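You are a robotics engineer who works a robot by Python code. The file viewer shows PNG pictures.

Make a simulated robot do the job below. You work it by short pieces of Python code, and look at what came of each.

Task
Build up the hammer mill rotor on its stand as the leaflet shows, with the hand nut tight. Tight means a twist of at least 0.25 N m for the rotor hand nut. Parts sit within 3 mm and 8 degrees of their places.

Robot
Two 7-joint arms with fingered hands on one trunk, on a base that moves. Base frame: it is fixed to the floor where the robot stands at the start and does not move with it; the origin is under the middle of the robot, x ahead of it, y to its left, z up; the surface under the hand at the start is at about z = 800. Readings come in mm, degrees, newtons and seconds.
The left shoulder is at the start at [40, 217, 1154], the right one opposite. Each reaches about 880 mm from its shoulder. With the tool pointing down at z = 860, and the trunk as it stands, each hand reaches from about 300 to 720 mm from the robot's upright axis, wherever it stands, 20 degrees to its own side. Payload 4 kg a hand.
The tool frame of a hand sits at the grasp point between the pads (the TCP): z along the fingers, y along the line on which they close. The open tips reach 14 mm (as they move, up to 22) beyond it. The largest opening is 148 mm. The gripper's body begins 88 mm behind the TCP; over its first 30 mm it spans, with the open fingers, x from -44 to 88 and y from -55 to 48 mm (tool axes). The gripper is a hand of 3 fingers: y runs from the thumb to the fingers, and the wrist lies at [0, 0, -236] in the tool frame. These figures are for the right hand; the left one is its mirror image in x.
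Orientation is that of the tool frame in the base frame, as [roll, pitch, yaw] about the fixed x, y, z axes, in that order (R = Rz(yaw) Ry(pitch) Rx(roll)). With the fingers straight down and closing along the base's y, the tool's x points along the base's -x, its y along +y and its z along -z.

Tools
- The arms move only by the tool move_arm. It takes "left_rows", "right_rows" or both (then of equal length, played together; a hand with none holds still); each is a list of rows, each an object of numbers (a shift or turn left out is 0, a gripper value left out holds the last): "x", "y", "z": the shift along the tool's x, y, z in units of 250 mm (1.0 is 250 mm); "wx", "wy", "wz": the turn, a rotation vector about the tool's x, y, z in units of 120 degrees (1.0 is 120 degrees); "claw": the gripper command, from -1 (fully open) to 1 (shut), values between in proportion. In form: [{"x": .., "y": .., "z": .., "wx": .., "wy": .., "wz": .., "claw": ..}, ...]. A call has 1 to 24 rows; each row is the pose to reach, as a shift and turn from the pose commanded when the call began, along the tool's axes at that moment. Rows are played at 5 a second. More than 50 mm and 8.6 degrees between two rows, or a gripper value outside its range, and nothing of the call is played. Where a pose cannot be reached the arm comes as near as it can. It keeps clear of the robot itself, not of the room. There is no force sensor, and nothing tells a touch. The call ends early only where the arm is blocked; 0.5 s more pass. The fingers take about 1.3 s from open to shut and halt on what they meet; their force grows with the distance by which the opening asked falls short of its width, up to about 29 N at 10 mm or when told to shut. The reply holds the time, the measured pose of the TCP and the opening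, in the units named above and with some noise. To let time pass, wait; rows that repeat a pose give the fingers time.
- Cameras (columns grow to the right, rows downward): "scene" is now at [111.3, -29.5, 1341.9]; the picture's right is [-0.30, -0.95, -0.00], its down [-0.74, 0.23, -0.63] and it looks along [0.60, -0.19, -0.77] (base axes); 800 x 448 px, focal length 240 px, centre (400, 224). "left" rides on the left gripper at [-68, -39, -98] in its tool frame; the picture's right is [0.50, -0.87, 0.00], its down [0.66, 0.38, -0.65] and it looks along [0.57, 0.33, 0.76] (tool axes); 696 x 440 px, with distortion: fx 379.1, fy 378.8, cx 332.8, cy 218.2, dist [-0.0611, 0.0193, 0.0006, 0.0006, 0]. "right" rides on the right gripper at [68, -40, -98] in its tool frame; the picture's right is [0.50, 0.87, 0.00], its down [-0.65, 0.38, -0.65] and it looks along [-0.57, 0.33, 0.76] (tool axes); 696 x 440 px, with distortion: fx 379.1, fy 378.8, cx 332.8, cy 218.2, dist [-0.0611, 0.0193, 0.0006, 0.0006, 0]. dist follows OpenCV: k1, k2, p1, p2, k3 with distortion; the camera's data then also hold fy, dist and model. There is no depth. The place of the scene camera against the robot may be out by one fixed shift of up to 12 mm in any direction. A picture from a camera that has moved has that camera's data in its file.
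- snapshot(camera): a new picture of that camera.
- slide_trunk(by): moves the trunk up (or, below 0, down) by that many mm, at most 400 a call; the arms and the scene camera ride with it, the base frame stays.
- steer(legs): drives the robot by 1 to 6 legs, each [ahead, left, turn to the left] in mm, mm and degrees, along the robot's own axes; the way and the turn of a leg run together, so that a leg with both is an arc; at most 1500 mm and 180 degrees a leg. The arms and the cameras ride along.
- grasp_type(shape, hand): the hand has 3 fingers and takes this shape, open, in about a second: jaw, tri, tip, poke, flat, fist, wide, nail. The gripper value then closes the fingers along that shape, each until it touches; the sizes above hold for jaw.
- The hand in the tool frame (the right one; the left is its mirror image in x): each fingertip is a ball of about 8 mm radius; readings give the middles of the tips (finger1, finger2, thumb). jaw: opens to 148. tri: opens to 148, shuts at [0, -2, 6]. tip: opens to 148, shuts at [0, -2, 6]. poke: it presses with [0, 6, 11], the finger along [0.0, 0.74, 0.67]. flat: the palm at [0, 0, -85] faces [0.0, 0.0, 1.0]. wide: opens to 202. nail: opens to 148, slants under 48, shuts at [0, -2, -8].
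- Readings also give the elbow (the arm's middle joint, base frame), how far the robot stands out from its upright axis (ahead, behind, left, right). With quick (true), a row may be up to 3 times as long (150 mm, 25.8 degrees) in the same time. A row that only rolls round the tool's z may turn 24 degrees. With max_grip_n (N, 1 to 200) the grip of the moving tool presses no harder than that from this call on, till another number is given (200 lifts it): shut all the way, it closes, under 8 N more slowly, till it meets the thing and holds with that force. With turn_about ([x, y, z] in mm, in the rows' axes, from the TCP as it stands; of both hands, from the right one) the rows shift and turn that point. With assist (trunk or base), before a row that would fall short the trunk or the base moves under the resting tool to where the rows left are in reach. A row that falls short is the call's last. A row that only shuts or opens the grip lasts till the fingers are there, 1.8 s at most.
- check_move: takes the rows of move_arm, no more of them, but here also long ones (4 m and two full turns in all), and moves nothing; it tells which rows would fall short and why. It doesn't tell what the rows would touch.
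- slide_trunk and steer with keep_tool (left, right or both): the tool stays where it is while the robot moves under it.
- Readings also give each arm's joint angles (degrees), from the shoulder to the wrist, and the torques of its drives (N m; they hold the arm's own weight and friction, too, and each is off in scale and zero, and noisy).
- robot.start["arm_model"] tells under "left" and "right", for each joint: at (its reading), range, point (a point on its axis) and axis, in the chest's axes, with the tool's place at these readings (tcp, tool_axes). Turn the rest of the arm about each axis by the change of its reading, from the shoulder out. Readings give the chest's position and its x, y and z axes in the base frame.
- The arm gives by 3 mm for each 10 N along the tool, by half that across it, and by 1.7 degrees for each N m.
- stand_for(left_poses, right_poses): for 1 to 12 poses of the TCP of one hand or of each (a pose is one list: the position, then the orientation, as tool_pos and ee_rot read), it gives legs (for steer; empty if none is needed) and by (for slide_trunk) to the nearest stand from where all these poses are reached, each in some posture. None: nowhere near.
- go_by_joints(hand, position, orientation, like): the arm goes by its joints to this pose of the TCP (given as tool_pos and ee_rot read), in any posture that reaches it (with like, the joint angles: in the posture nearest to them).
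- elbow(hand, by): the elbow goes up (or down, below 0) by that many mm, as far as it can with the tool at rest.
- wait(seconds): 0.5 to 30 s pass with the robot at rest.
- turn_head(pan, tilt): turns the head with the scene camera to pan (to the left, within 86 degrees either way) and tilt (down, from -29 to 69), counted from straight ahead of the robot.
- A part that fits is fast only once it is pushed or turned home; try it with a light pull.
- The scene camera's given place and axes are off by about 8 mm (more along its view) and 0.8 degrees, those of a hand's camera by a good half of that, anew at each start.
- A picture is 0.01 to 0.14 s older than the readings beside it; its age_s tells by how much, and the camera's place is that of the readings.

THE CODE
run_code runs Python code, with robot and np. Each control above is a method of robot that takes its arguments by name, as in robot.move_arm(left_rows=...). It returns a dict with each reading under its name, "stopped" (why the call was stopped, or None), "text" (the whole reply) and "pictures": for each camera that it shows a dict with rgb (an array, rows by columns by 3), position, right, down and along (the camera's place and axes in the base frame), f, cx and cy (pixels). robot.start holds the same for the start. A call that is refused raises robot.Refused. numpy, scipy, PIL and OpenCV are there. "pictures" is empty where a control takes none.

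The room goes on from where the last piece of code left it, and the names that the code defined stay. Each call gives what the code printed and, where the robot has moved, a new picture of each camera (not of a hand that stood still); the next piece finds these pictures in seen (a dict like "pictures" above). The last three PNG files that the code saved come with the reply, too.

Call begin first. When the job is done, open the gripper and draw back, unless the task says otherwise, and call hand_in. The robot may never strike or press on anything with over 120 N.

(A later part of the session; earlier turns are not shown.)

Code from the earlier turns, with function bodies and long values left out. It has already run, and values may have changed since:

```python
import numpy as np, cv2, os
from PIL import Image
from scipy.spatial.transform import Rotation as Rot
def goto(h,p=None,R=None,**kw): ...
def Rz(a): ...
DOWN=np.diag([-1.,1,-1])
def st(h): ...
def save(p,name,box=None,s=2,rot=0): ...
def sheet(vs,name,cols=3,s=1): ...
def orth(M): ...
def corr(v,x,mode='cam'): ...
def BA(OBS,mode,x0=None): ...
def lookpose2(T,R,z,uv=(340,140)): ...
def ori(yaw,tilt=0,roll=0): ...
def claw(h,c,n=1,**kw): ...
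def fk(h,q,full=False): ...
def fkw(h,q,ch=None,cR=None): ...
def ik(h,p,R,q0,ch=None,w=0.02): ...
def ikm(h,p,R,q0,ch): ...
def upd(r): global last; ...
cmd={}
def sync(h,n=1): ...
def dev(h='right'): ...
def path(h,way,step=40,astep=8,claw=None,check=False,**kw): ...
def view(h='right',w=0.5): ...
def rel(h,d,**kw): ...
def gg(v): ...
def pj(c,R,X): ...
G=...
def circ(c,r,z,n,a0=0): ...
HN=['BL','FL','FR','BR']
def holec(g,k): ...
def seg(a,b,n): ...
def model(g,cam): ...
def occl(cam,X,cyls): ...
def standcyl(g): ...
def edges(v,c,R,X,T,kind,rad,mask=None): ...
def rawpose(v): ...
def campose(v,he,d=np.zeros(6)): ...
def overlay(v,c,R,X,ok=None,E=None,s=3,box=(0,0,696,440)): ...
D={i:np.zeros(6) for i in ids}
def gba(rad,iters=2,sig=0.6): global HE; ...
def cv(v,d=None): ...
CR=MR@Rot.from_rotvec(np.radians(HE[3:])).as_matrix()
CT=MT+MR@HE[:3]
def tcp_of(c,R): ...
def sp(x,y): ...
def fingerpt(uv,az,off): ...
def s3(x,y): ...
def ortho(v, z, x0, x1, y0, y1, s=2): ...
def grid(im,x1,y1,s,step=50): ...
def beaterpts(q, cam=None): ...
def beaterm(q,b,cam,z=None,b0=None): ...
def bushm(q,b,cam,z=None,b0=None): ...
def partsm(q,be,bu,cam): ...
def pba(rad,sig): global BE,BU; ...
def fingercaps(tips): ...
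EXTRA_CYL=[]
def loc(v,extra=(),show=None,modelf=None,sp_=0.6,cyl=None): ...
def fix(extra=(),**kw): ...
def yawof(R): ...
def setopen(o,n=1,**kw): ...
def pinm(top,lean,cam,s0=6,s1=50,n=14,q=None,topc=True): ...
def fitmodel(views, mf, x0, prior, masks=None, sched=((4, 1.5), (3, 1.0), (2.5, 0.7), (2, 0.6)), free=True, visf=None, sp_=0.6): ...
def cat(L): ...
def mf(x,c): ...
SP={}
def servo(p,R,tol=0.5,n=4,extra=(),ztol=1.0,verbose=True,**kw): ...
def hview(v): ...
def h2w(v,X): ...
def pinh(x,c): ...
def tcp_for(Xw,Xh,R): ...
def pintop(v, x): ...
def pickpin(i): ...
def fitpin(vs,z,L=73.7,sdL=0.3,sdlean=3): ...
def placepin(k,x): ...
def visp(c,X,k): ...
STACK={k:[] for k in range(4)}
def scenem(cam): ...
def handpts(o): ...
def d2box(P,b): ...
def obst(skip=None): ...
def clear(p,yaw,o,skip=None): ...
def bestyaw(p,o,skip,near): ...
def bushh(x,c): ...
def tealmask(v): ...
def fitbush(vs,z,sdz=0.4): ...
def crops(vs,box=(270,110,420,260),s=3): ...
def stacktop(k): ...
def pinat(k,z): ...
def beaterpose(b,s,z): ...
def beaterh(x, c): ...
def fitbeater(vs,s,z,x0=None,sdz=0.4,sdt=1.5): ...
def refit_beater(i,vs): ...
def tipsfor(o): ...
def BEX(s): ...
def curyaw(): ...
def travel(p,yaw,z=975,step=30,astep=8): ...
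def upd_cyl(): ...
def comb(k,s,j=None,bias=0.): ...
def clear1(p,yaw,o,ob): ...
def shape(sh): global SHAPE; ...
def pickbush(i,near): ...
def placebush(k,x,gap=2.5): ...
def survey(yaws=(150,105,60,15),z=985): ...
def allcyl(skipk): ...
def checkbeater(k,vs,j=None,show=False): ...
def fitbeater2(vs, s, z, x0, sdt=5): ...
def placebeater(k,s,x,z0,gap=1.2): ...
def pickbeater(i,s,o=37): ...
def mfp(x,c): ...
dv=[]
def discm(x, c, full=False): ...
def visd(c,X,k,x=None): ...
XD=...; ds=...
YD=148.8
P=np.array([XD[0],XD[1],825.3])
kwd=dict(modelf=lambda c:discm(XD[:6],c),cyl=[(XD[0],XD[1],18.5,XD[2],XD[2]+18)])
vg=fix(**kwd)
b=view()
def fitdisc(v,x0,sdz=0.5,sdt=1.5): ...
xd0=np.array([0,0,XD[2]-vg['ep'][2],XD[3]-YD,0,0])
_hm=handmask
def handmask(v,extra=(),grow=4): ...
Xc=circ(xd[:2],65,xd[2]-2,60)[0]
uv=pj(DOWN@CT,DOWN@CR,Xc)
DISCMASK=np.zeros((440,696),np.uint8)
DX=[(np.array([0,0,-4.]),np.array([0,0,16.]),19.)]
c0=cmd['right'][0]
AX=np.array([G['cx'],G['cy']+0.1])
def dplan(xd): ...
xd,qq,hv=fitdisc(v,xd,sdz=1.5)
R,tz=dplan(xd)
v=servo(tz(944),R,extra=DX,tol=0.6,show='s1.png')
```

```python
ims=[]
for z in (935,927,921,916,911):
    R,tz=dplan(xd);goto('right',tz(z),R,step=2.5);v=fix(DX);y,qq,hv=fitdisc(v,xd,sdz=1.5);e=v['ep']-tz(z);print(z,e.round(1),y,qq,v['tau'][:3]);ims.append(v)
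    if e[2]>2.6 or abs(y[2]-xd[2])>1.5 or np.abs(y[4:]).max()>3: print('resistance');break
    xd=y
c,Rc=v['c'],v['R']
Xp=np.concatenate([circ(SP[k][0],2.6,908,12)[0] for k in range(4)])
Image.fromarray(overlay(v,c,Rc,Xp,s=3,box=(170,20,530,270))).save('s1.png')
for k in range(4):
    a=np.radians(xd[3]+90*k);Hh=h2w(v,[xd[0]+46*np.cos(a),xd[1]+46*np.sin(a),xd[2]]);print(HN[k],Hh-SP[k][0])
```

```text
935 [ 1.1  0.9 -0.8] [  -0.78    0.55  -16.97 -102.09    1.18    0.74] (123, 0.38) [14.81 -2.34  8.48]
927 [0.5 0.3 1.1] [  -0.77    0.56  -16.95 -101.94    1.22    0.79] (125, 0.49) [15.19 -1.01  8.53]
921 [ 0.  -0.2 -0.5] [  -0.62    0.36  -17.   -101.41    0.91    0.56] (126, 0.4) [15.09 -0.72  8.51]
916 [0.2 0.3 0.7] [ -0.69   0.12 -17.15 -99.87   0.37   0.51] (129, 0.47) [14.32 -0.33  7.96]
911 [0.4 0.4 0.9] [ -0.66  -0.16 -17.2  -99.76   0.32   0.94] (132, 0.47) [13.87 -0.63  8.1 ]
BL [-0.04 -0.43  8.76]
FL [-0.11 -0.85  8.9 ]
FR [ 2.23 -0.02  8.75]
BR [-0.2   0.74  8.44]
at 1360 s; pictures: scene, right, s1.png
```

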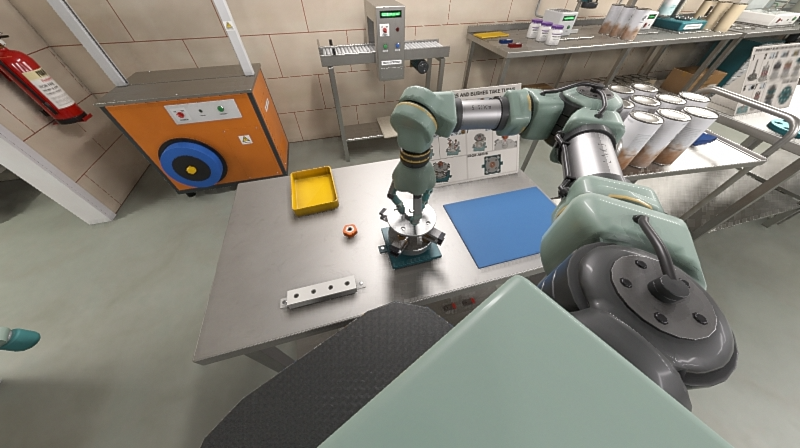

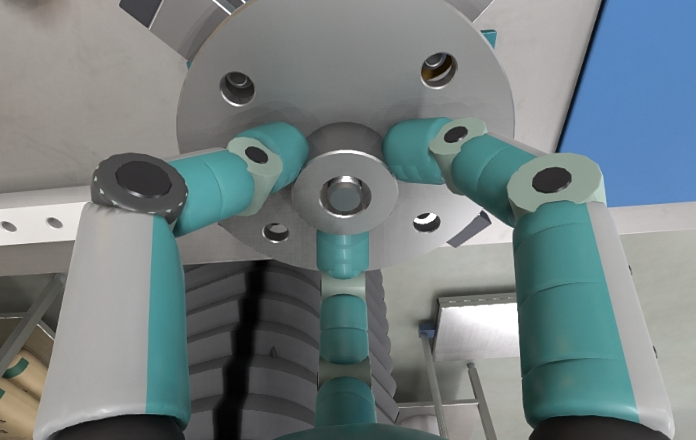

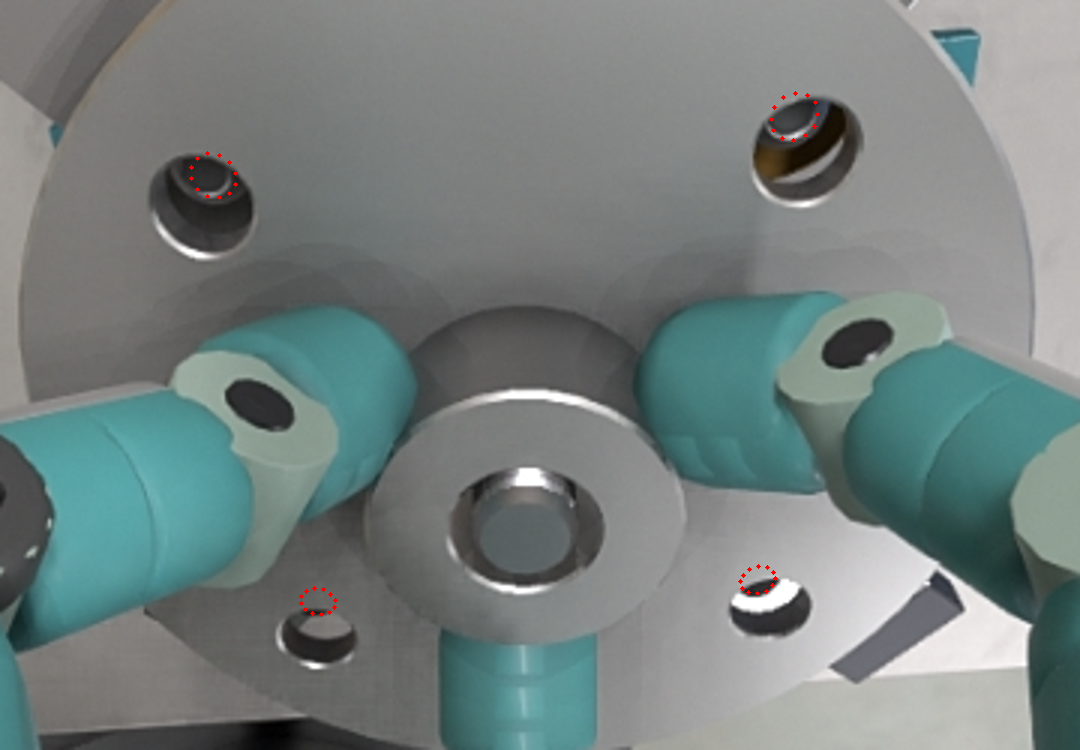

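```python
ims=[]
for z in (906,902,899,896.5):
    R,tz=dplan(xd);goto('right',tz(z),R,step=1.5);v=fix(DX);y,qq,hv=fitdisc(v,xd,sdz=1.5);e=v['ep']-tz(z);print(z,e.round(1),y,qq,v['tau'][:3],'plate top %.1f'%h2w(v,y[:3])[2]);ims.append(v)
    if e[2]>2.6 or abs(y[2]-xd[2])>1.5 or np.abs(y[4:]).max()>3: print('resistance');break
    xd=y
save(v,'s1.png',box=(170,20,530,270),s=3)
```

```text
906 [-0.4 -0.1 -0.8] [ -0.65  -0.56 -17.37 -99.06   0.78   1.09] (121, 0.44) [13.4   0.04  7.77] plate top 910.0
902 [ 0.3 -0.   0.3] [ -0.46  -0.78 -17.51 -98.79   0.34   1.01] (124, 0.35) [12.89  0.8   7.2 ] plate top 907.2
899 [0.6 0.  1.3] [ -0.32  -0.97 -17.34 -98.41   0.14   0.07] (127, 0.36) [12.03  0.43  6.36] plate top 905.5
896.5 [0.1 0.2 2.5] [ -0.63  -0.8  -16.44 -97.88   0.31   0.12] (122, 0.38) [ 9.79 -0.07  4.49] plate top 904.9
at 1367 s; pictures: scene, right, s1.png
```

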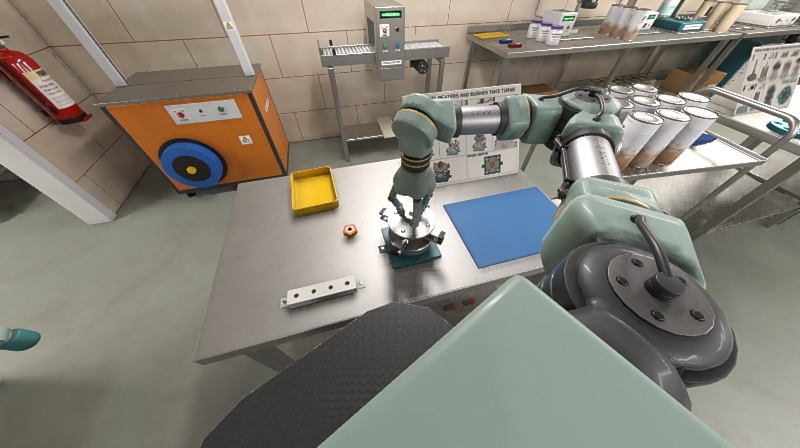

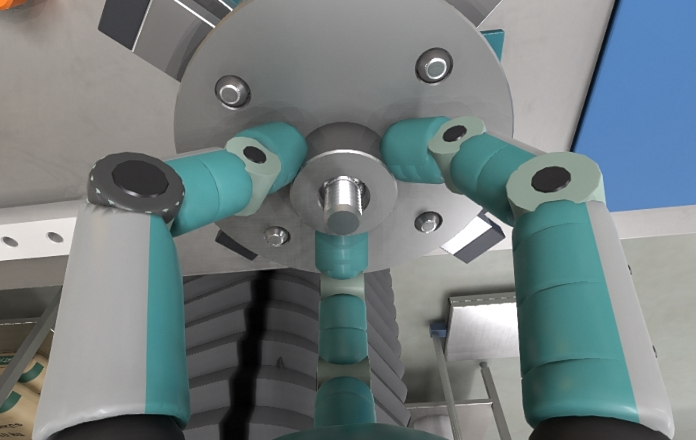

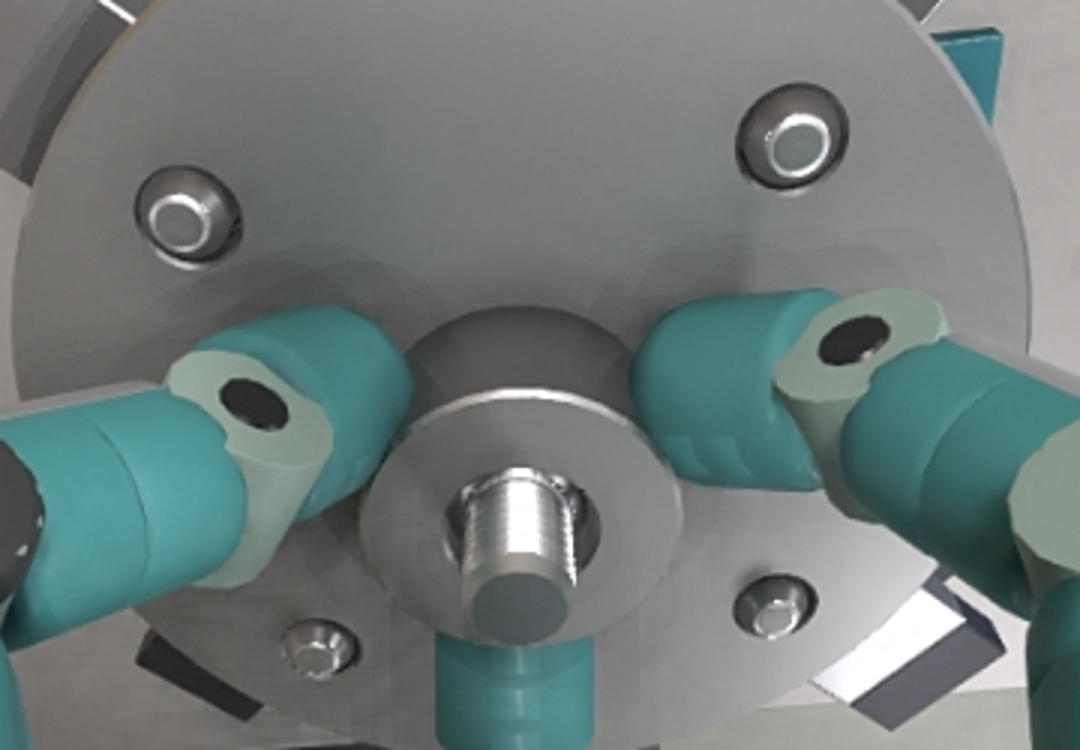

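```python
rel('right',[0,0,2]);setopen(50,2);DISCMASK=None;TOPDISC=True
_upd=upd_cyl
def upd_cyl():
    _upd();EXTRA_CYL.append((G['cx'],G['cy'],63,896,904));EXTRA_CYL.append((G['cx'],G['cy'],19,904,924))
upd_cyl();SKIP={'hole','sh','ps'}
def scenem(cam):
    return cat([model(G,cam)]+[[a[-16:] for a in pinm(SP[k][0],[0,0],cam)] for k in range(4)])
sync('right');rel('right',[0,0,30],step=8)
vs=survey()
def fittop(vs,z=904):
    def mf(x,c):
        g=scenem(c);m=~np.isin(g[0],list(SKIP));return cat([discm(x,c),[a[m] for a in g]])
    def vf(c,X,k):
        d=np.isin(k,['rim_','hub','h','dh','pt','top'])
        return np.where(d,~occl(c,X,[(G['cx'],G['cy'],18.5,904,922),(G['cx'],G['cy'],7,922,938)]+NUTCYL),~occl(c,X,standcyl(G)+EXTRA_CYL))&~np.isin(k,['h','dh'])
    x,ds,qq,sd=fitmodel(vs,mf,[G['cx'],G['cy'],z,G['a0'],0,0],[2,2,3,.1,2,2],visf=vf);print('top disc',x,qq,sd.round(2));return x
NUTCYL=[]
xt=fittop(vs)
for k in range(4):
    for j,s_ in enumerate(STACK[k]):
        if s_=='be': checkbeater(k,vs,j)
sheet([v['rgb'][0:290,170:520] for v in (vs[0],vs[2])],'s2.png',cols=2,s=2)
```

```text
top disc [ 489.89 -154.24  905.21   43.81    0.35    0.1 ] (795, 0.46) [0.09 0.09 0.16 0.1  0.14 0.15]
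BL layer 2 dz 0.5 az err 0.7 roll -0.1 droop 3.4 (17, 0.43) [1.4 0.9 2.  1.7]
BL layer 4 dz 1.4 az err 1.5 roll -0.3 droop 4.2 (97, 0.3) [0.6 0.2 0.8 0.9]
FL layer 1 dz 0.5 az err -3.1 roll -0.2 droop 1.4 (6, 0.49) [1.7 1.3 2.  2.3]
FL layer 3 dz -0.2 az err -1.3 roll 0.8 droop 1.9 (65, 0.4) [1.1 0.3 1.1 1.4]
FR layer 2 dz -0.2 az err 0.9 roll -0.1 droop 2.0 (17, 0.17) [1.3 0.9 2.  1.7]
FR layer 4 dz 0.5 az err 1.4 roll 0.5 droop 3.6 (93, 0.73) [0.8 0.3 1.  1. ]
BR layer 1 dz 2.2 az err 0.3 roll 0.1 droop 2.1 (25, 0.81) [1.1 0.7 1.9 2.3]
BR layer 3 dz -0.1 az err 0.4 roll -0.4 droop 1.8 (88, 0.45) [0.8 0.2 1.1 1.3]
at 1382 s; pictures: scene, right, s2.png
```

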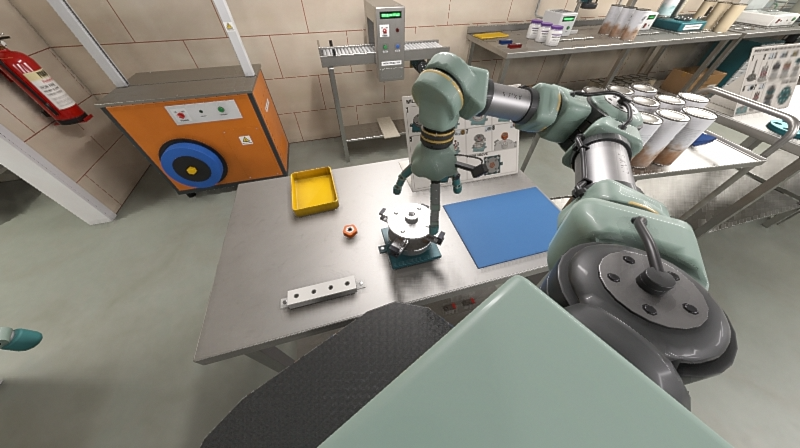

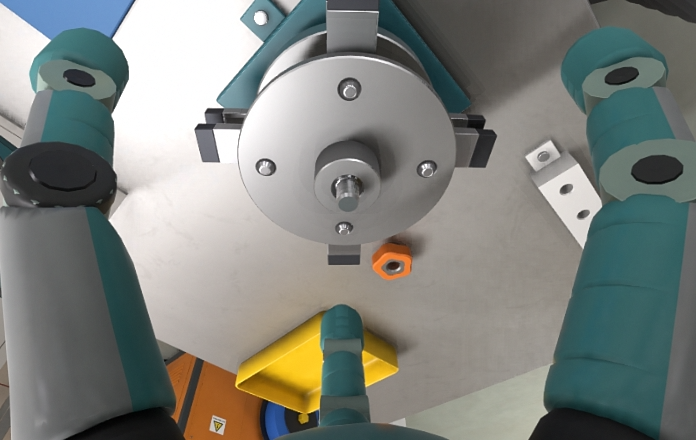

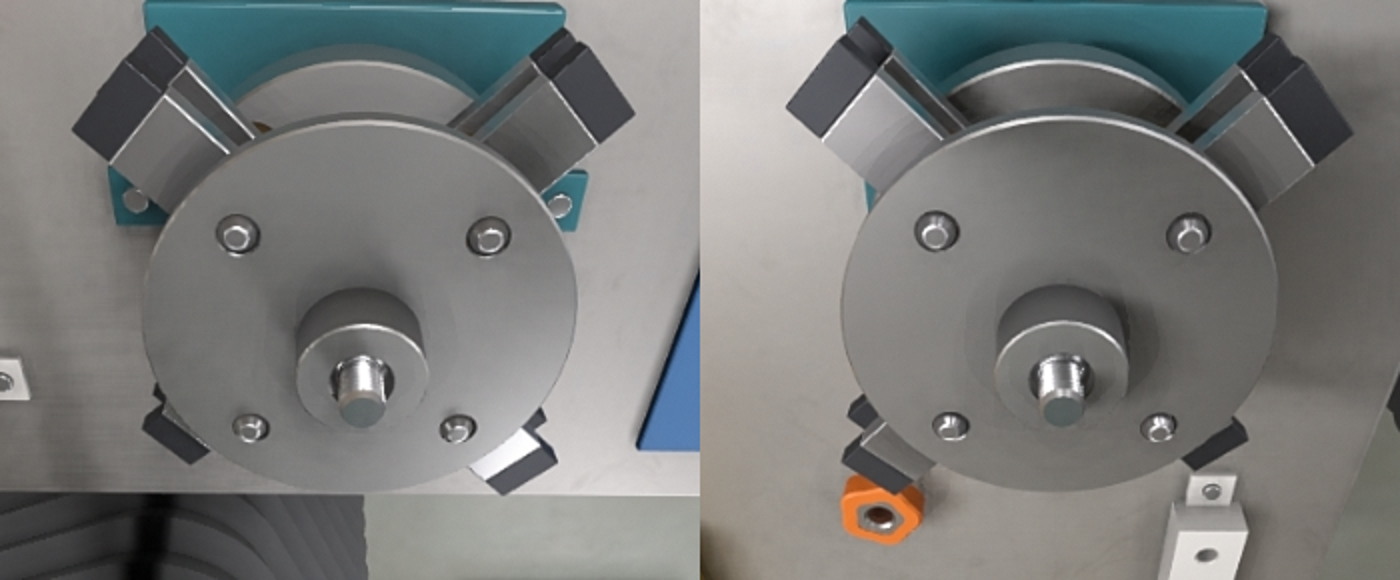

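```python
nv=[]
for yaw in (15,75,135):
    R=ori(yaw);p=lookpose2([573.2,4.6,815],R,885 ,(340,150));travel(p,yaw,985);goto('right',p+[0,0,45],R);fix()
    if yaw==15: setopen(80)
    goto('right',p,R);nv.append(fix());print(p,nv[-1]['q_']);goto('right',p+[0,0,60],R)
sheet([cv2.resize(v['rgb'][80:220,270:410],None,fx=4,fy=4,interpolation=cv2.INTER_CUBIC) for v in nv]+[cv2.resize(ortho(cv(v),823,543,603,-25,35,8),(560,560)) for v in nv],'s1.png',cols=3)
```

```text
[561.   -12.72 885.  ] (0, None, [0.6, 0.6, 0.6])
[582.1  -14.62 885.  ] (9, 0.7, [0.59, 0.24, 0.6])
[594.3   2.7 885. ] (6, 0.24, [0.41, 0.6, 0.55])
at 1404 s; pictures: scene, right, s1.png
```

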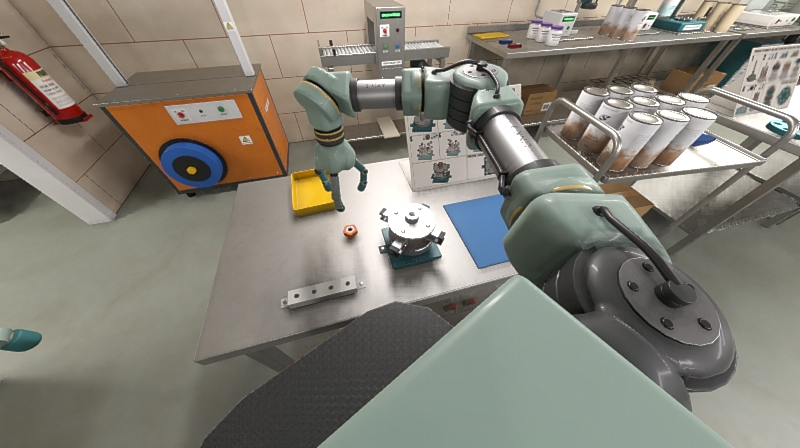

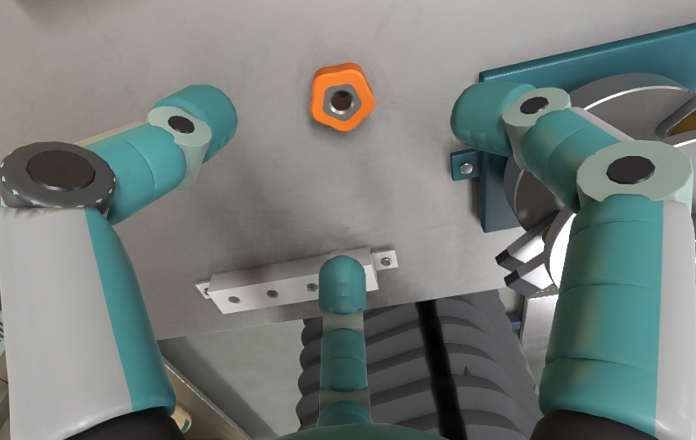

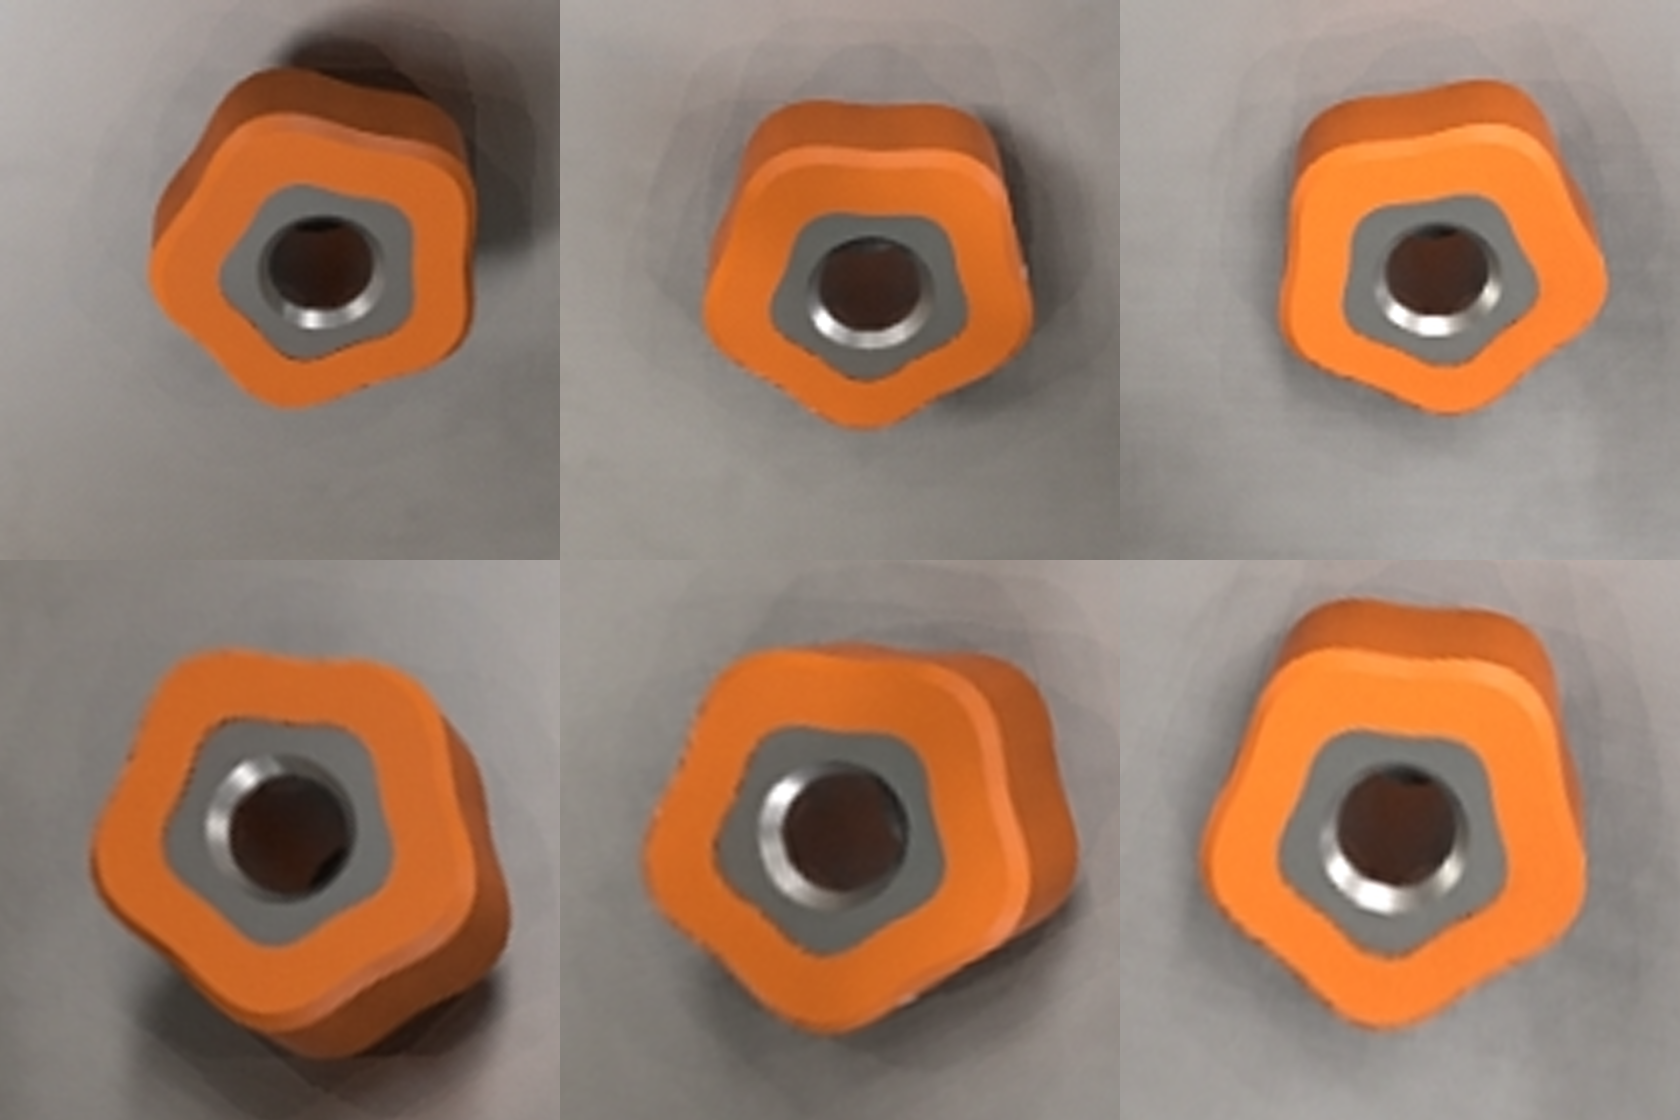

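```python
NP=np.array([11.7,0.9,19.3,1.5,1.0,13.])
def lobes(r0,A,z,n):
    t=np.arange(n)*2*np.pi/n;r=r0+A*np.cos(5*t);dr=-5*A*np.sin(5*t)
    X=np.c_[r*np.cos(t),r*np.sin(t),np.full(n,z)];T=np.c_[dr*np.cos(t)-r*np.sin(t),dr*np.sin(t)+r*np.cos(t),0*t];return X,T/np.linalg.norm(T,axis=1)[:,None]
def nutm(x,c):
    ri,ai,ro,ao,ch,hh=x[6:12] if len(x)>6 else NP
    Rt=Rot.from_rotvec(np.radians([x[4],x[5],0])).as_matrix()@Rz(x[3])
    Xi,Ti=lobes(ri,ai,0,40);Xo,To=lobes(ro,ao,-ch,50);cl=Rz(NUT0[3]).T@(c-NUT0[:3])
    no=np.c_[To[:,1],-To[:,0]];X0,T0=lobes(19.3,1.5,0,50);n0=np.c_[T0[:,1],-T0[:,0]];near=((cl[:2]-X0[:,:2])*n0).sum(1)>0
    Xo[near,2]=-hh
    return np.array(['mat']*90),np.r_[Xi,Xo]@Rt.T+x[:3],np.r_[Ti,To]@Rt.T
NUT0=np.array([573.5,4.8,824,178,0,0])
XN=np.r_[NUT0,NP]
for _ in range(2): XN,ds,qq,sd=fitmodel(nv,nutm,XN,[3,3,2,6,.01,.01,1,.5,1,.5,1,3],sched=((6,2.5),(5,2),(4,1.5),(3,1.),(2,.6)))
print(XN,qq);NP=XN[6:].copy()
sheet([overlay(v,*v['dbg'],s=4,box=(280,90,410,210)) for v in nv],'s1.png',cols=3)
```

```text
[573.65   4.78 824.16 174.8   -0.    -0.    11.89   0.79  19.87   1.36   1.4   14.57] (270, 0.18)
at 1404 s; pictures: s1.png
```

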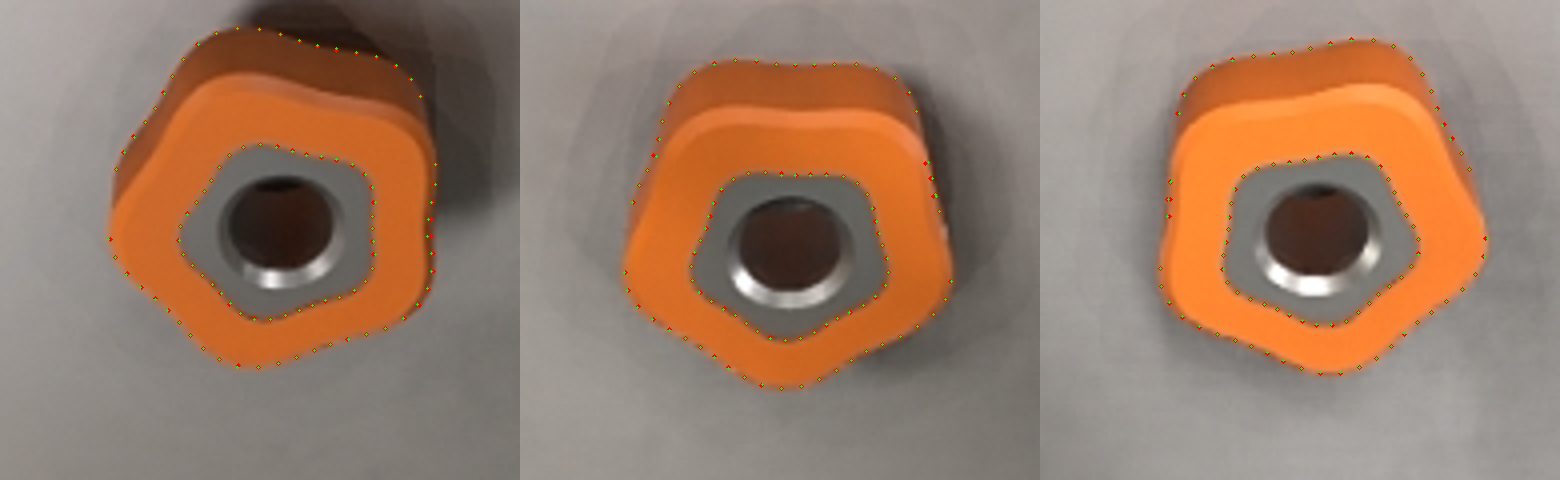

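```python
NUT0=XN[:6].copy();kwn=dict(modelf=lambda c:nutm(XN[:6],c),cyl=[])
YN=108.8;R=ori(YN);u=np.array([np.cos(np.radians(YN+30)),np.sin(np.radians(YN+30)),0]);P=np.array([XN[0],XN[1],823.])-u*1.2
travel([P[0],P[1],945],YN,945);setopen(56,1,max_grip_n=15)
goto('right',P+[0,0,30],R,step=20);servo(P+[0,0,30],R,tol=0.8,**kwn)
goto('right',P+[0,0,5],R,step=8);fix(**kwn);goto('right',P,R,step=3);a=servo(P,R,tol=0.6,n=2,**kwn)
claw('right',1,2,max_grip_n=15);vg=fix(**kwn);print(vg['open'],vg['ep']-P)
rel('right',[0,0,15],step=5);rel('right',[0,0,40],step=20);b=view();print(b['open'],b['tips'].ravel())
def fitnut(v,x0,sdz=1.0,sdt=2):
    global NUT0
    hv=[hview(v)];M=cv2.dilate(tealmask(v),np.ones((7,7),np.uint8))&handmask(v,grow=1)|handmask(v,grow=-2);x=np.array(x0,float);keep=NUT0
    for _ in range(2):
        NUT0=x.copy();x,_d,qq,sd=fitmodel(hv,nutm,x,[3,3,sdz,10,sdt,sdt],masks=[M],free=False,sched=((7,3),(5,2),(4,1.5),(3,1.),(2,.6)))
    NUT0=keep;return x,qq,hv
xn0=np.array([1,0.6,XN[2]-vg['ep'][2],XN[3]-YN,0,0])
for q in (vg,b):
    xn,qq,hv=fitnut(q,xn0);print(xn,qq)
Image.fromarray(overlay(hv[0],*hv[0]['dbg'],s=3.5,box=(220,100,470,290))).save('s1.png')
```

```text
servo 1 err [ 0.14 -0.51 -0.27] [-0.22  0.02  0.08] (90, 0.11, [0.2, 0.19, 0.31])
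servo 0 err [ 0.38 -0.2  -0.76] [ 0.24 -0.25  0.11] (83, 0.11, [0.18, 0.17, 0.25])
36.9 [0.58 0.94 0.3 ]
36.5 [ 22.3  13.7   4.8 -21.9  13.1   4.8  -0.1 -24.    6.5]
[ 0.19  1.4   1.09 65.65 -0.53 -0.4 ] (73, 0.1)
[ 0.13  1.12  1.05 65.83 -0.19 -0.34] (74, 0.1)
at 1419 s; pictures: scene, right, s1.png
```

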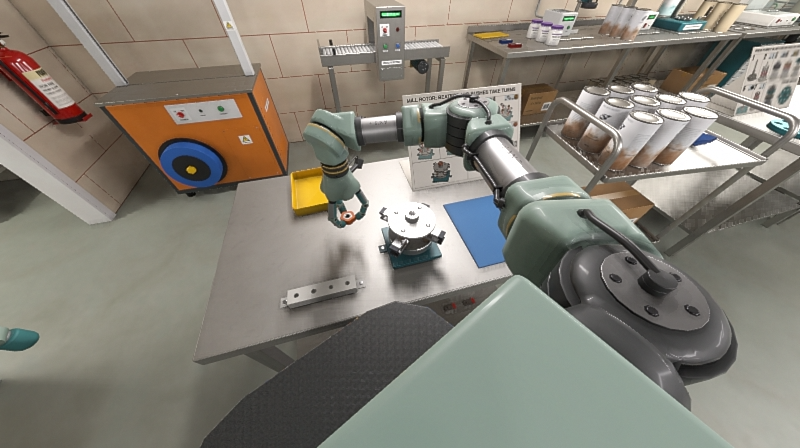

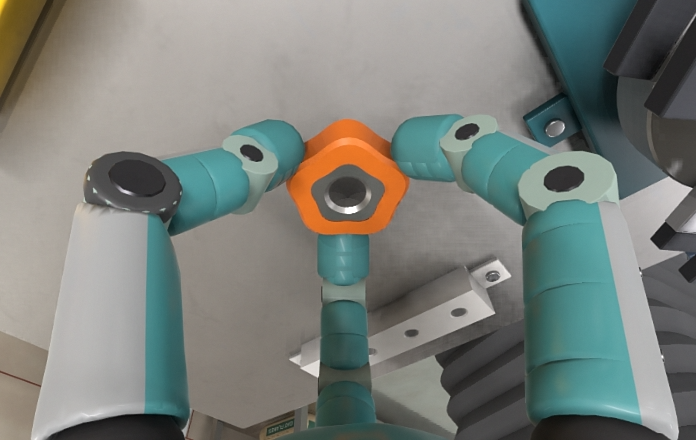

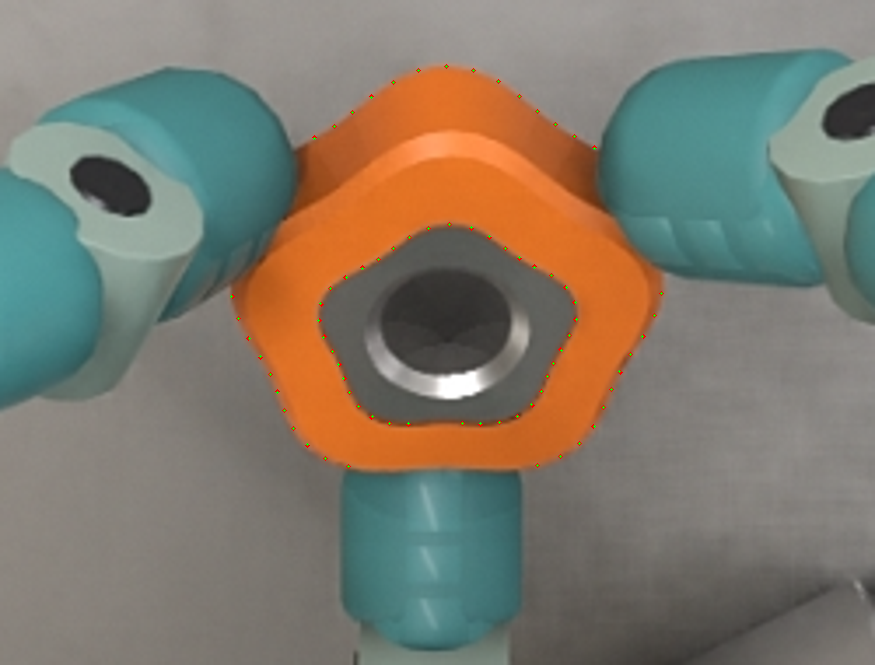

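```python
XT=xt.copy()
def scenem(cam):
    d=discm(XT,cam);m=np.isin(d[0],['rim_'])
    return cat([model(G,cam),[a[m] for a in d]]+[[a[-16:] for a in pinm(SP[k][0],[0,0],cam)] for k in range(4)])
SKIP={'hole','sh','ps','top'}
NX=[(np.array([0,0,0.]),np.array([0,0,16.]),22.)]
sync('right');Y0=260.;R=ori(Y0)
def ntcp(ztop,yaw,xn): return tcp_for([G['cx'],G['cy'],ztop],[xn[0],xn[1],xn[2]],ori(yaw))
travel(ntcp(995,Y0,xn),Y0,990);v=fix(NX);print(v['q'],v['q_'])
xn,qq,hv=fitnut(v,xn);print(xn,qq)
goto('right',ntcp(972,Y0,xn),R,step=10);servo(ntcp(972,Y0,xn),R,extra=NX,tol=0.7)
goto('right',ntcp(963,Y0,xn),R,step=3);servo(ntcp(963,Y0,xn),R,extra=NX,tol=0.45)
for z in (960,958,956,954,952,950):
    goto('right',ntcp(z,Y0,xn),R,step=1);v=fix(NX);y,qq,hv=fitnut(v,xn);e=v['ep']-ntcp(z,Y0,xn);print(z,e.round(1),y.round(1),v['tau'][:3],'nut top %.1f'%h2w(v,y[:3])[2],v['q_'])
    if e[2]+y[2]-xn[2]>1.5: break
```

```text
[ 116.7   62.1 -110.4  120.  -111.1  104.9 -127.3] (41, 0.63, [0.23, 0.26, 0.36])
[-0.1   0.78  1.23 66.08  0.51 -0.78] (73, 0.11)
servo 1 err [ 0.34  0.08 -0.58] [ 0.38 -0.13  0.07] (49, 0.84, [0.21, 0.22, 0.33])
servo 4 err [-0.52  0.44 -0.13] [ 0.08  0.26 -0.4 ] (53, 0.95, [0.2, 0.2, 0.32])
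960 [0.5 0.2 0.2] [ 0.   0.5  1.5 65.8 -0.1 -0.3] [12.36 -4.16  6.92] nut top 960.4 (54, 0.65, [0.2, 0.2, 0.29])
958 [-0.1 -0.1 -0. ] [-0.2  0.5  1.4 66.3  0.   0. ] [11.71 -3.34  5.85] nut top 958.2 (51, 0.86, [0.2, 0.2, 0.31])
956 [-0.   0.7  0.2] [-0.3  0.6  1.5 66.   0.  -0.2] [11.42 -3.31  5.97] nut top 956.5 (54, 0.8, [0.19, 0.19, 0.29])
954 [-0.1  0.5  1.8] [-0.5  0.7  1.9 66.2  0.3  0. ] [ 9.74 -3.88  4.11] nut top 956.5 (53, 0.71, [0.19, 0.19, 0.29])
at 1441 s; pictures: scene, right
```

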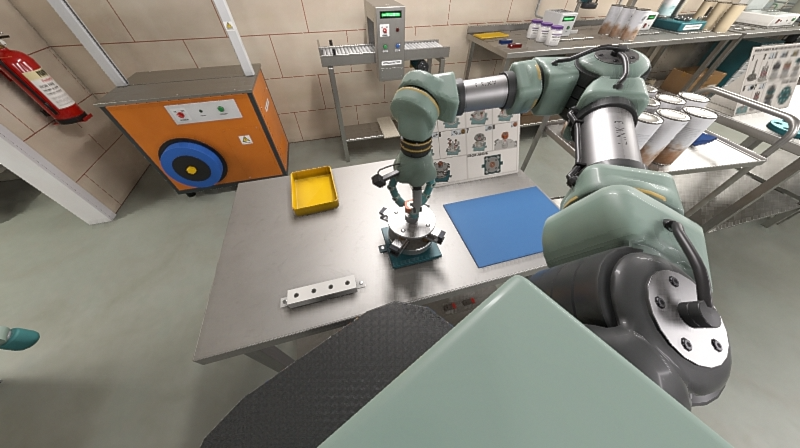

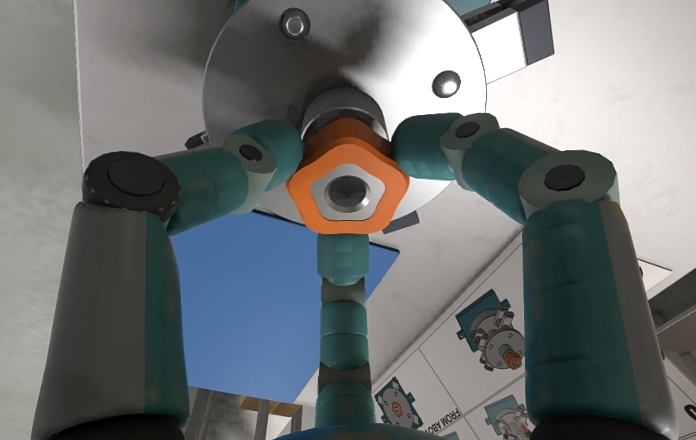

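```python
xn=y.copy()
def turn(dyaw,feed,astep=8,n=None):
    # turn about the shaft axis, from the commanded pose
    p0,R0_=cmd['right'];C=np.array([G['cx'],G['cy'],0]);n=n or int(np.ceil(abs(dyaw)/astep));way=[]
    for i in range(1,n+1):
        Q_=Rz(dyaw*i/n);way.append((C+Q_@(p0-C)-[0,0,feed*i/n],Q_@R0_))
    return path('right',way,astep=8.4)
def nutstate(tag=''):
    v=loc(view(),NX);y,qq,hv=fitnut(v,xn);T_=h2w(v,y[:3])
    print(tag,'yaw %.1f lag %.1f'%(curyaw(),(yawof(v['eR'])-yawof(cmd['right'][1])+180)%360-180),'nut',(T_-[G['cx'],G['cy'],0]).round(1),'in hand',y.round(1),'hand-cmd',(v['ep']-cmd['right'][0]).round(1),'tau',v['tau'][[0,2,6]],'q7',v['q'][6],qq[1]);return v,y,T_
for i in range(4):
    turn(-72,0.35);v,y,T_=nutstate()
    if abs(y[3]-xn[3])>8 or np.abs(y[4:]).max()>4: break
```

```text
yaw 187.9 lag 0.1 nut [  0.4   0.4 955.6] in hand [ 0.2 -0.2  1.8 65.7  0.8  0.3] hand-cmd [ 0.4 -0.7 -0.4] tau [10.18  4.92 -0.05] q7 -54.6 0.1
 yaw 115.9 lag 0.1 nut [  0.1   0.1 955.6] in hand [ 0.4  0.   1.9 65.7  0.1  0.2] hand-cmd [-0.7 -0.3 -0.1] tau [10.54  4.74 -0.04] q7 15.4 0.07
 yaw 43.9 lag 0.1 nut [ -0.2  -0.3 956. ] in hand [ 0.3  0.9  1.7 66.2 -0.3  0. ] hand-cmd [-0.2 -0.2  0.8] tau [10.08  4.41 -0.06] q7 85.2 0.16
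 yaw -28.1 lag 0.1 nut [ -0.6  -0.4 955.2] in hand [-0.1  1.3  1.7 67.   0.2 -0.4] hand-cmd [-0.3 -0.9  0.3] tau [11.16  4.8  -0.08] q7 152.9 0.14
at 1453 s; pictures: scene, right
```

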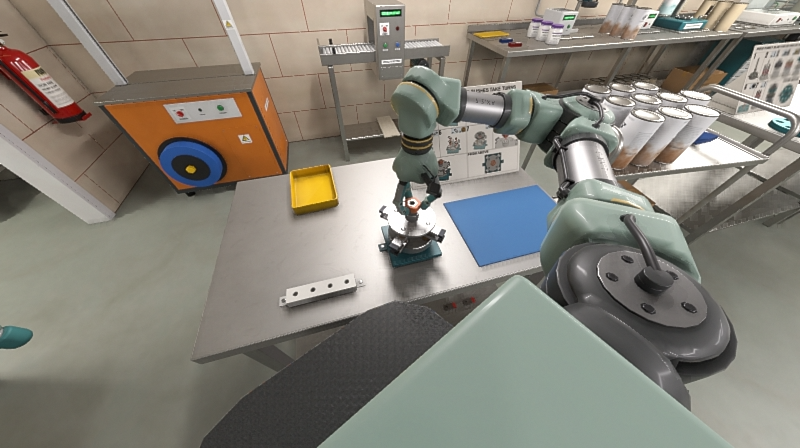

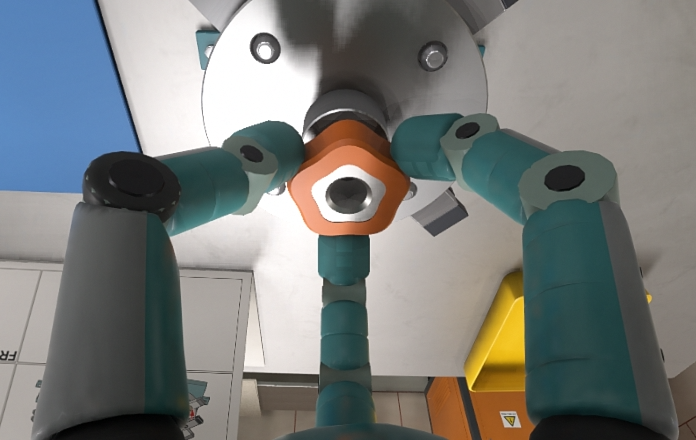

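```python
rel('right',[0,0,2]);nutstate('unload')
rel('right',[0,0,3]);v,y,T_=nutstate('pull')
rel('right',[0,0,-3]);v,y,T_=nutstate('back')
```

```text
unload yaw -28.1 lag 0.1 nut [ -0.7  -0.2 955.4] in hand [-0.1  1.1  1.3 66.8  0.2 -0.4] hand-cmd [-0.4 -0.7 -1.1] tau [12.31  6.54 -0.07] q7 152.9 0.13
pull yaw -28.1 lag 0.2 nut [ -0.6  -0.3 955. ] in hand [-0.1  1.3  0.9 66.7  0.5 -0.4] hand-cmd [-0.4 -0.9 -4.1] tau [13.73  7.04  0.03] q7 152.8 0.16
back yaw -28.1 lag 0.1 nut [ -0.7  -0.2 955.1] in hand [ 0.1  1.2  1.3 66.5  0.6 -0.3] hand-cmd [-0.6 -0.5 -1.4] tau [11.96  5.47 -0.09] q7 153.1 0.16
at 1457 s; pictures: scene
```

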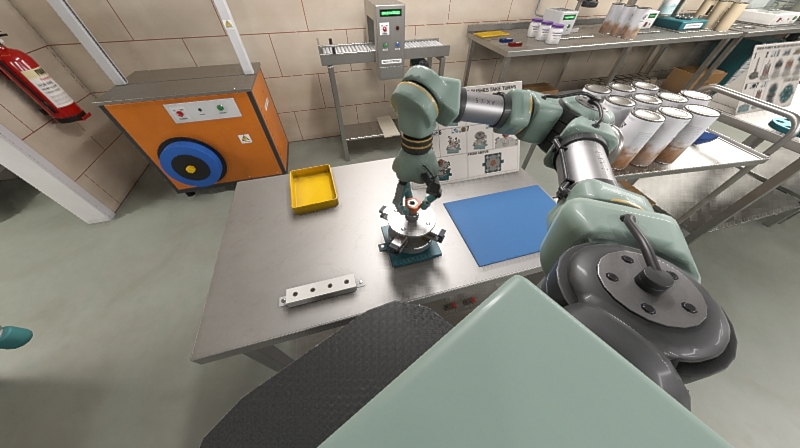

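```python
PITCH=1.75;NUTTOP=955.1;LOG=[]
def regrip(ytarget=258,F=15):
    global xn,NUTTOP
    setopen(58,1,max_grip_n=F);v=fix(NX);y,qq,_=fitnut(v,xn);az=curyaw()+y[3];NUTTOP=h2w(v,y[:3])[2]
    yaw=az-66;yaw+=72*np.round((ytarget-yaw)/72)
    if yaw>285: yaw-=72
    p0,R0_=cmd['right'];y0=curyaw();n=max(1,int(np.ceil(abs(yaw-y0)/22)))
    path('right',[(p0,R0_@Rz(-(yaw-y0)*i/n)) for i in range(1,n+1)],astep=23.5)
    x0=np.array([0.1,0.8,1.3,66,0,0]);v=servo(ntcp(NUTTOP,yaw,x0),ori(yaw),extra=NX,tol=0.7,n=3,verbose=False)
    claw('right',1,2,max_grip_n=F);v=fix(NX);xn,qq,_=fitnut(v,x0);NUTTOP=h2w(v,xn[:3])[2]
    print('regrip yaw %.1f'%yaw,'open',v['open'],xn.round(1),'top %.1f'%NUTTOP,'tau7',v['tau'][6]);return v
def stroke(seg=72,yend=-36):
    global NUTTOP
    while curyaw()-yend>10:
        d=min(seg,curyaw()-yend);turn(-d,PITCH*d/360);v,y,T_=nutstate();NUTTOP=T_[2];LOG.append((v['tau'][6],y[3]-xn[3],T_[2]))
        if abs(y[3]-xn[3])>4 or abs(v['tau'][6]+0.05)>0.22: return True
    return False
for i in range(3):
    regrip()
    if stroke(150): print('stiff');break
```

```text
regrip yaw 260.4 open 37.9 [-0.3  0.1  2.  66.1  0.3 -0.3] top 955.3 tau7 -0.06
 yaw 110.4 lag -0.0 nut [  0.    0.1 954.3] in hand [-0.4 -0.2  1.8 66.3  0.2  0.3] hand-cmd [-0.8  0.7 -0.1] tau [12.97  6.62 -0.02] q7 21.3 0.1
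 yaw -36.0 lag -0.2 nut [ -0.9  -0.2 953.4] in hand [-0.2 -0.2  2.  66.3  0.9 -0.1] hand-cmd [ 0.1 -0.1 -0.4] tau [12.12  6.43 -0.01] q7 160.8 0.19
regrip yaw 251.9 open 37.6 [-0.1  0.7  1.9 65.8  0.1  0.2] top 953.6 tau7 -0.01
 yaw 102.1 lag -0.1 nut [  0.    0.  952.8] in hand [ 0.2  0.5  1.7 66.6  0.1  0.7] hand-cmd [-0.4  0.5  0.1] tau [13.67  6.92 -0.06] q7 29.6 0.08
 yaw -36.0 lag -0.3 nut [ -0.4  -0.6 952.2] in hand [-0.3  0.8  2.1 66.5  0.5  0.5] hand-cmd [ 0.5 -1.1 -0.3] tau [11.92  6.04 -0.07] q7 161.5 0.15
regrip yaw 252.1 open 38.0 [-1.4 -0.2  1.6 66.   0.4 -0.3] top 952.1 tau7 -0.08
 yaw 102.0 lag -0.1 nut [  0.1   0.1 951.2] in hand [-1.1 -0.2  1.  66.3  0.5 -0.2] hand-cmd [-0.5  0.9  0.3] tau [13.85  6.8  -0.01] q7 30.5 0.1
 yaw -36.0 lag -0.1 nut [ -0.6  -0.2 950.5] in hand [-1.3 -0.7  1.5 66.9  1.1  0.2] hand-cmd [ 0.8 -0.2 -0.1] tau [11.59  5.68 -0.05] q7 160.8 0.19
at 1517 s; pictures: scene, right
```

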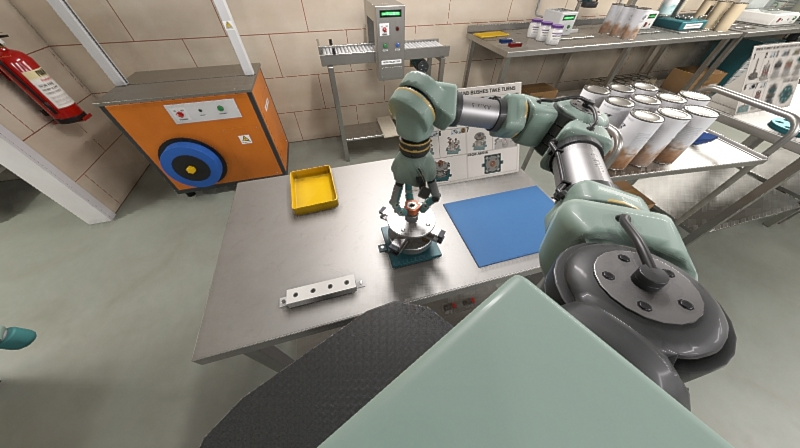

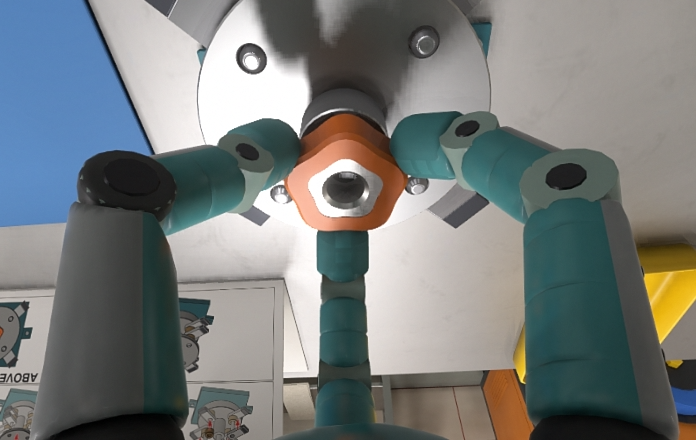

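```python
PITCH=2.0
for i in range(4):
    regrip(F=20)
    if stroke(72 if NUTTOP>949.7 else 24): print('stiff');break
```

```text
regrip yaw 252.7 open 35.5 [-1.   0.2  2.1 65.9  0.1  0.1] top 951.4 tau7 -0.07
 yaw 180.9 lag -0.4 nut [ -0.   -0.  950.3] in hand [-1.   0.6  2.  66.2  0.3  0.2] hand-cmd [ 0.1 -0.2 -0.6] tau [12.33  6.46 -0.06] q7 -46.0 0.13
 yaw 108.9 lag -0.3 nut [  0.1   0.1 950.1] in hand [-0.9  0.6  1.8 65.8 -0.1  0.1] hand-cmd [-0.  -0.1 -0.2] tau [13.51  7.   -0.09] q7 22.9 0.11
 yaw 36.9 lag -0.3 nut [ -0.3  -0.5 950.5] in hand [-1.1  0.7  1.9 65.7 -0.6 -0.2] hand-cmd [-0.3 -0.5  0.5] tau [12.98  6.44 -0.17] q7 92.0 0.21
 yaw -35.1 lag -0.4 nut [ -0.9   0.  949.6] in hand [-1.4  0.1  2.2 66.6  0.6  0.1] hand-cmd [-0.3  0.4 -0.3] tau [12.5   6.36  0.03] q7 160.6 0.16
regrip yaw 253.3 open 36.3 [-0.6  0.6  3.1 66.1  0.1 -0.2] top 949.9 tau7 -0.05
 yaw 181.1 lag 0.8 nut [  0.1   0.1 949. ] in hand [ 0.3  0.5  2.8 76.8  0.5  0.3] hand-cmd [ 0.4 -0.3 -0.1] tau [13.35  6.4   0.23] q7 -47.9 0.15
stiff
at 1551 s; pictures: scene, right
```

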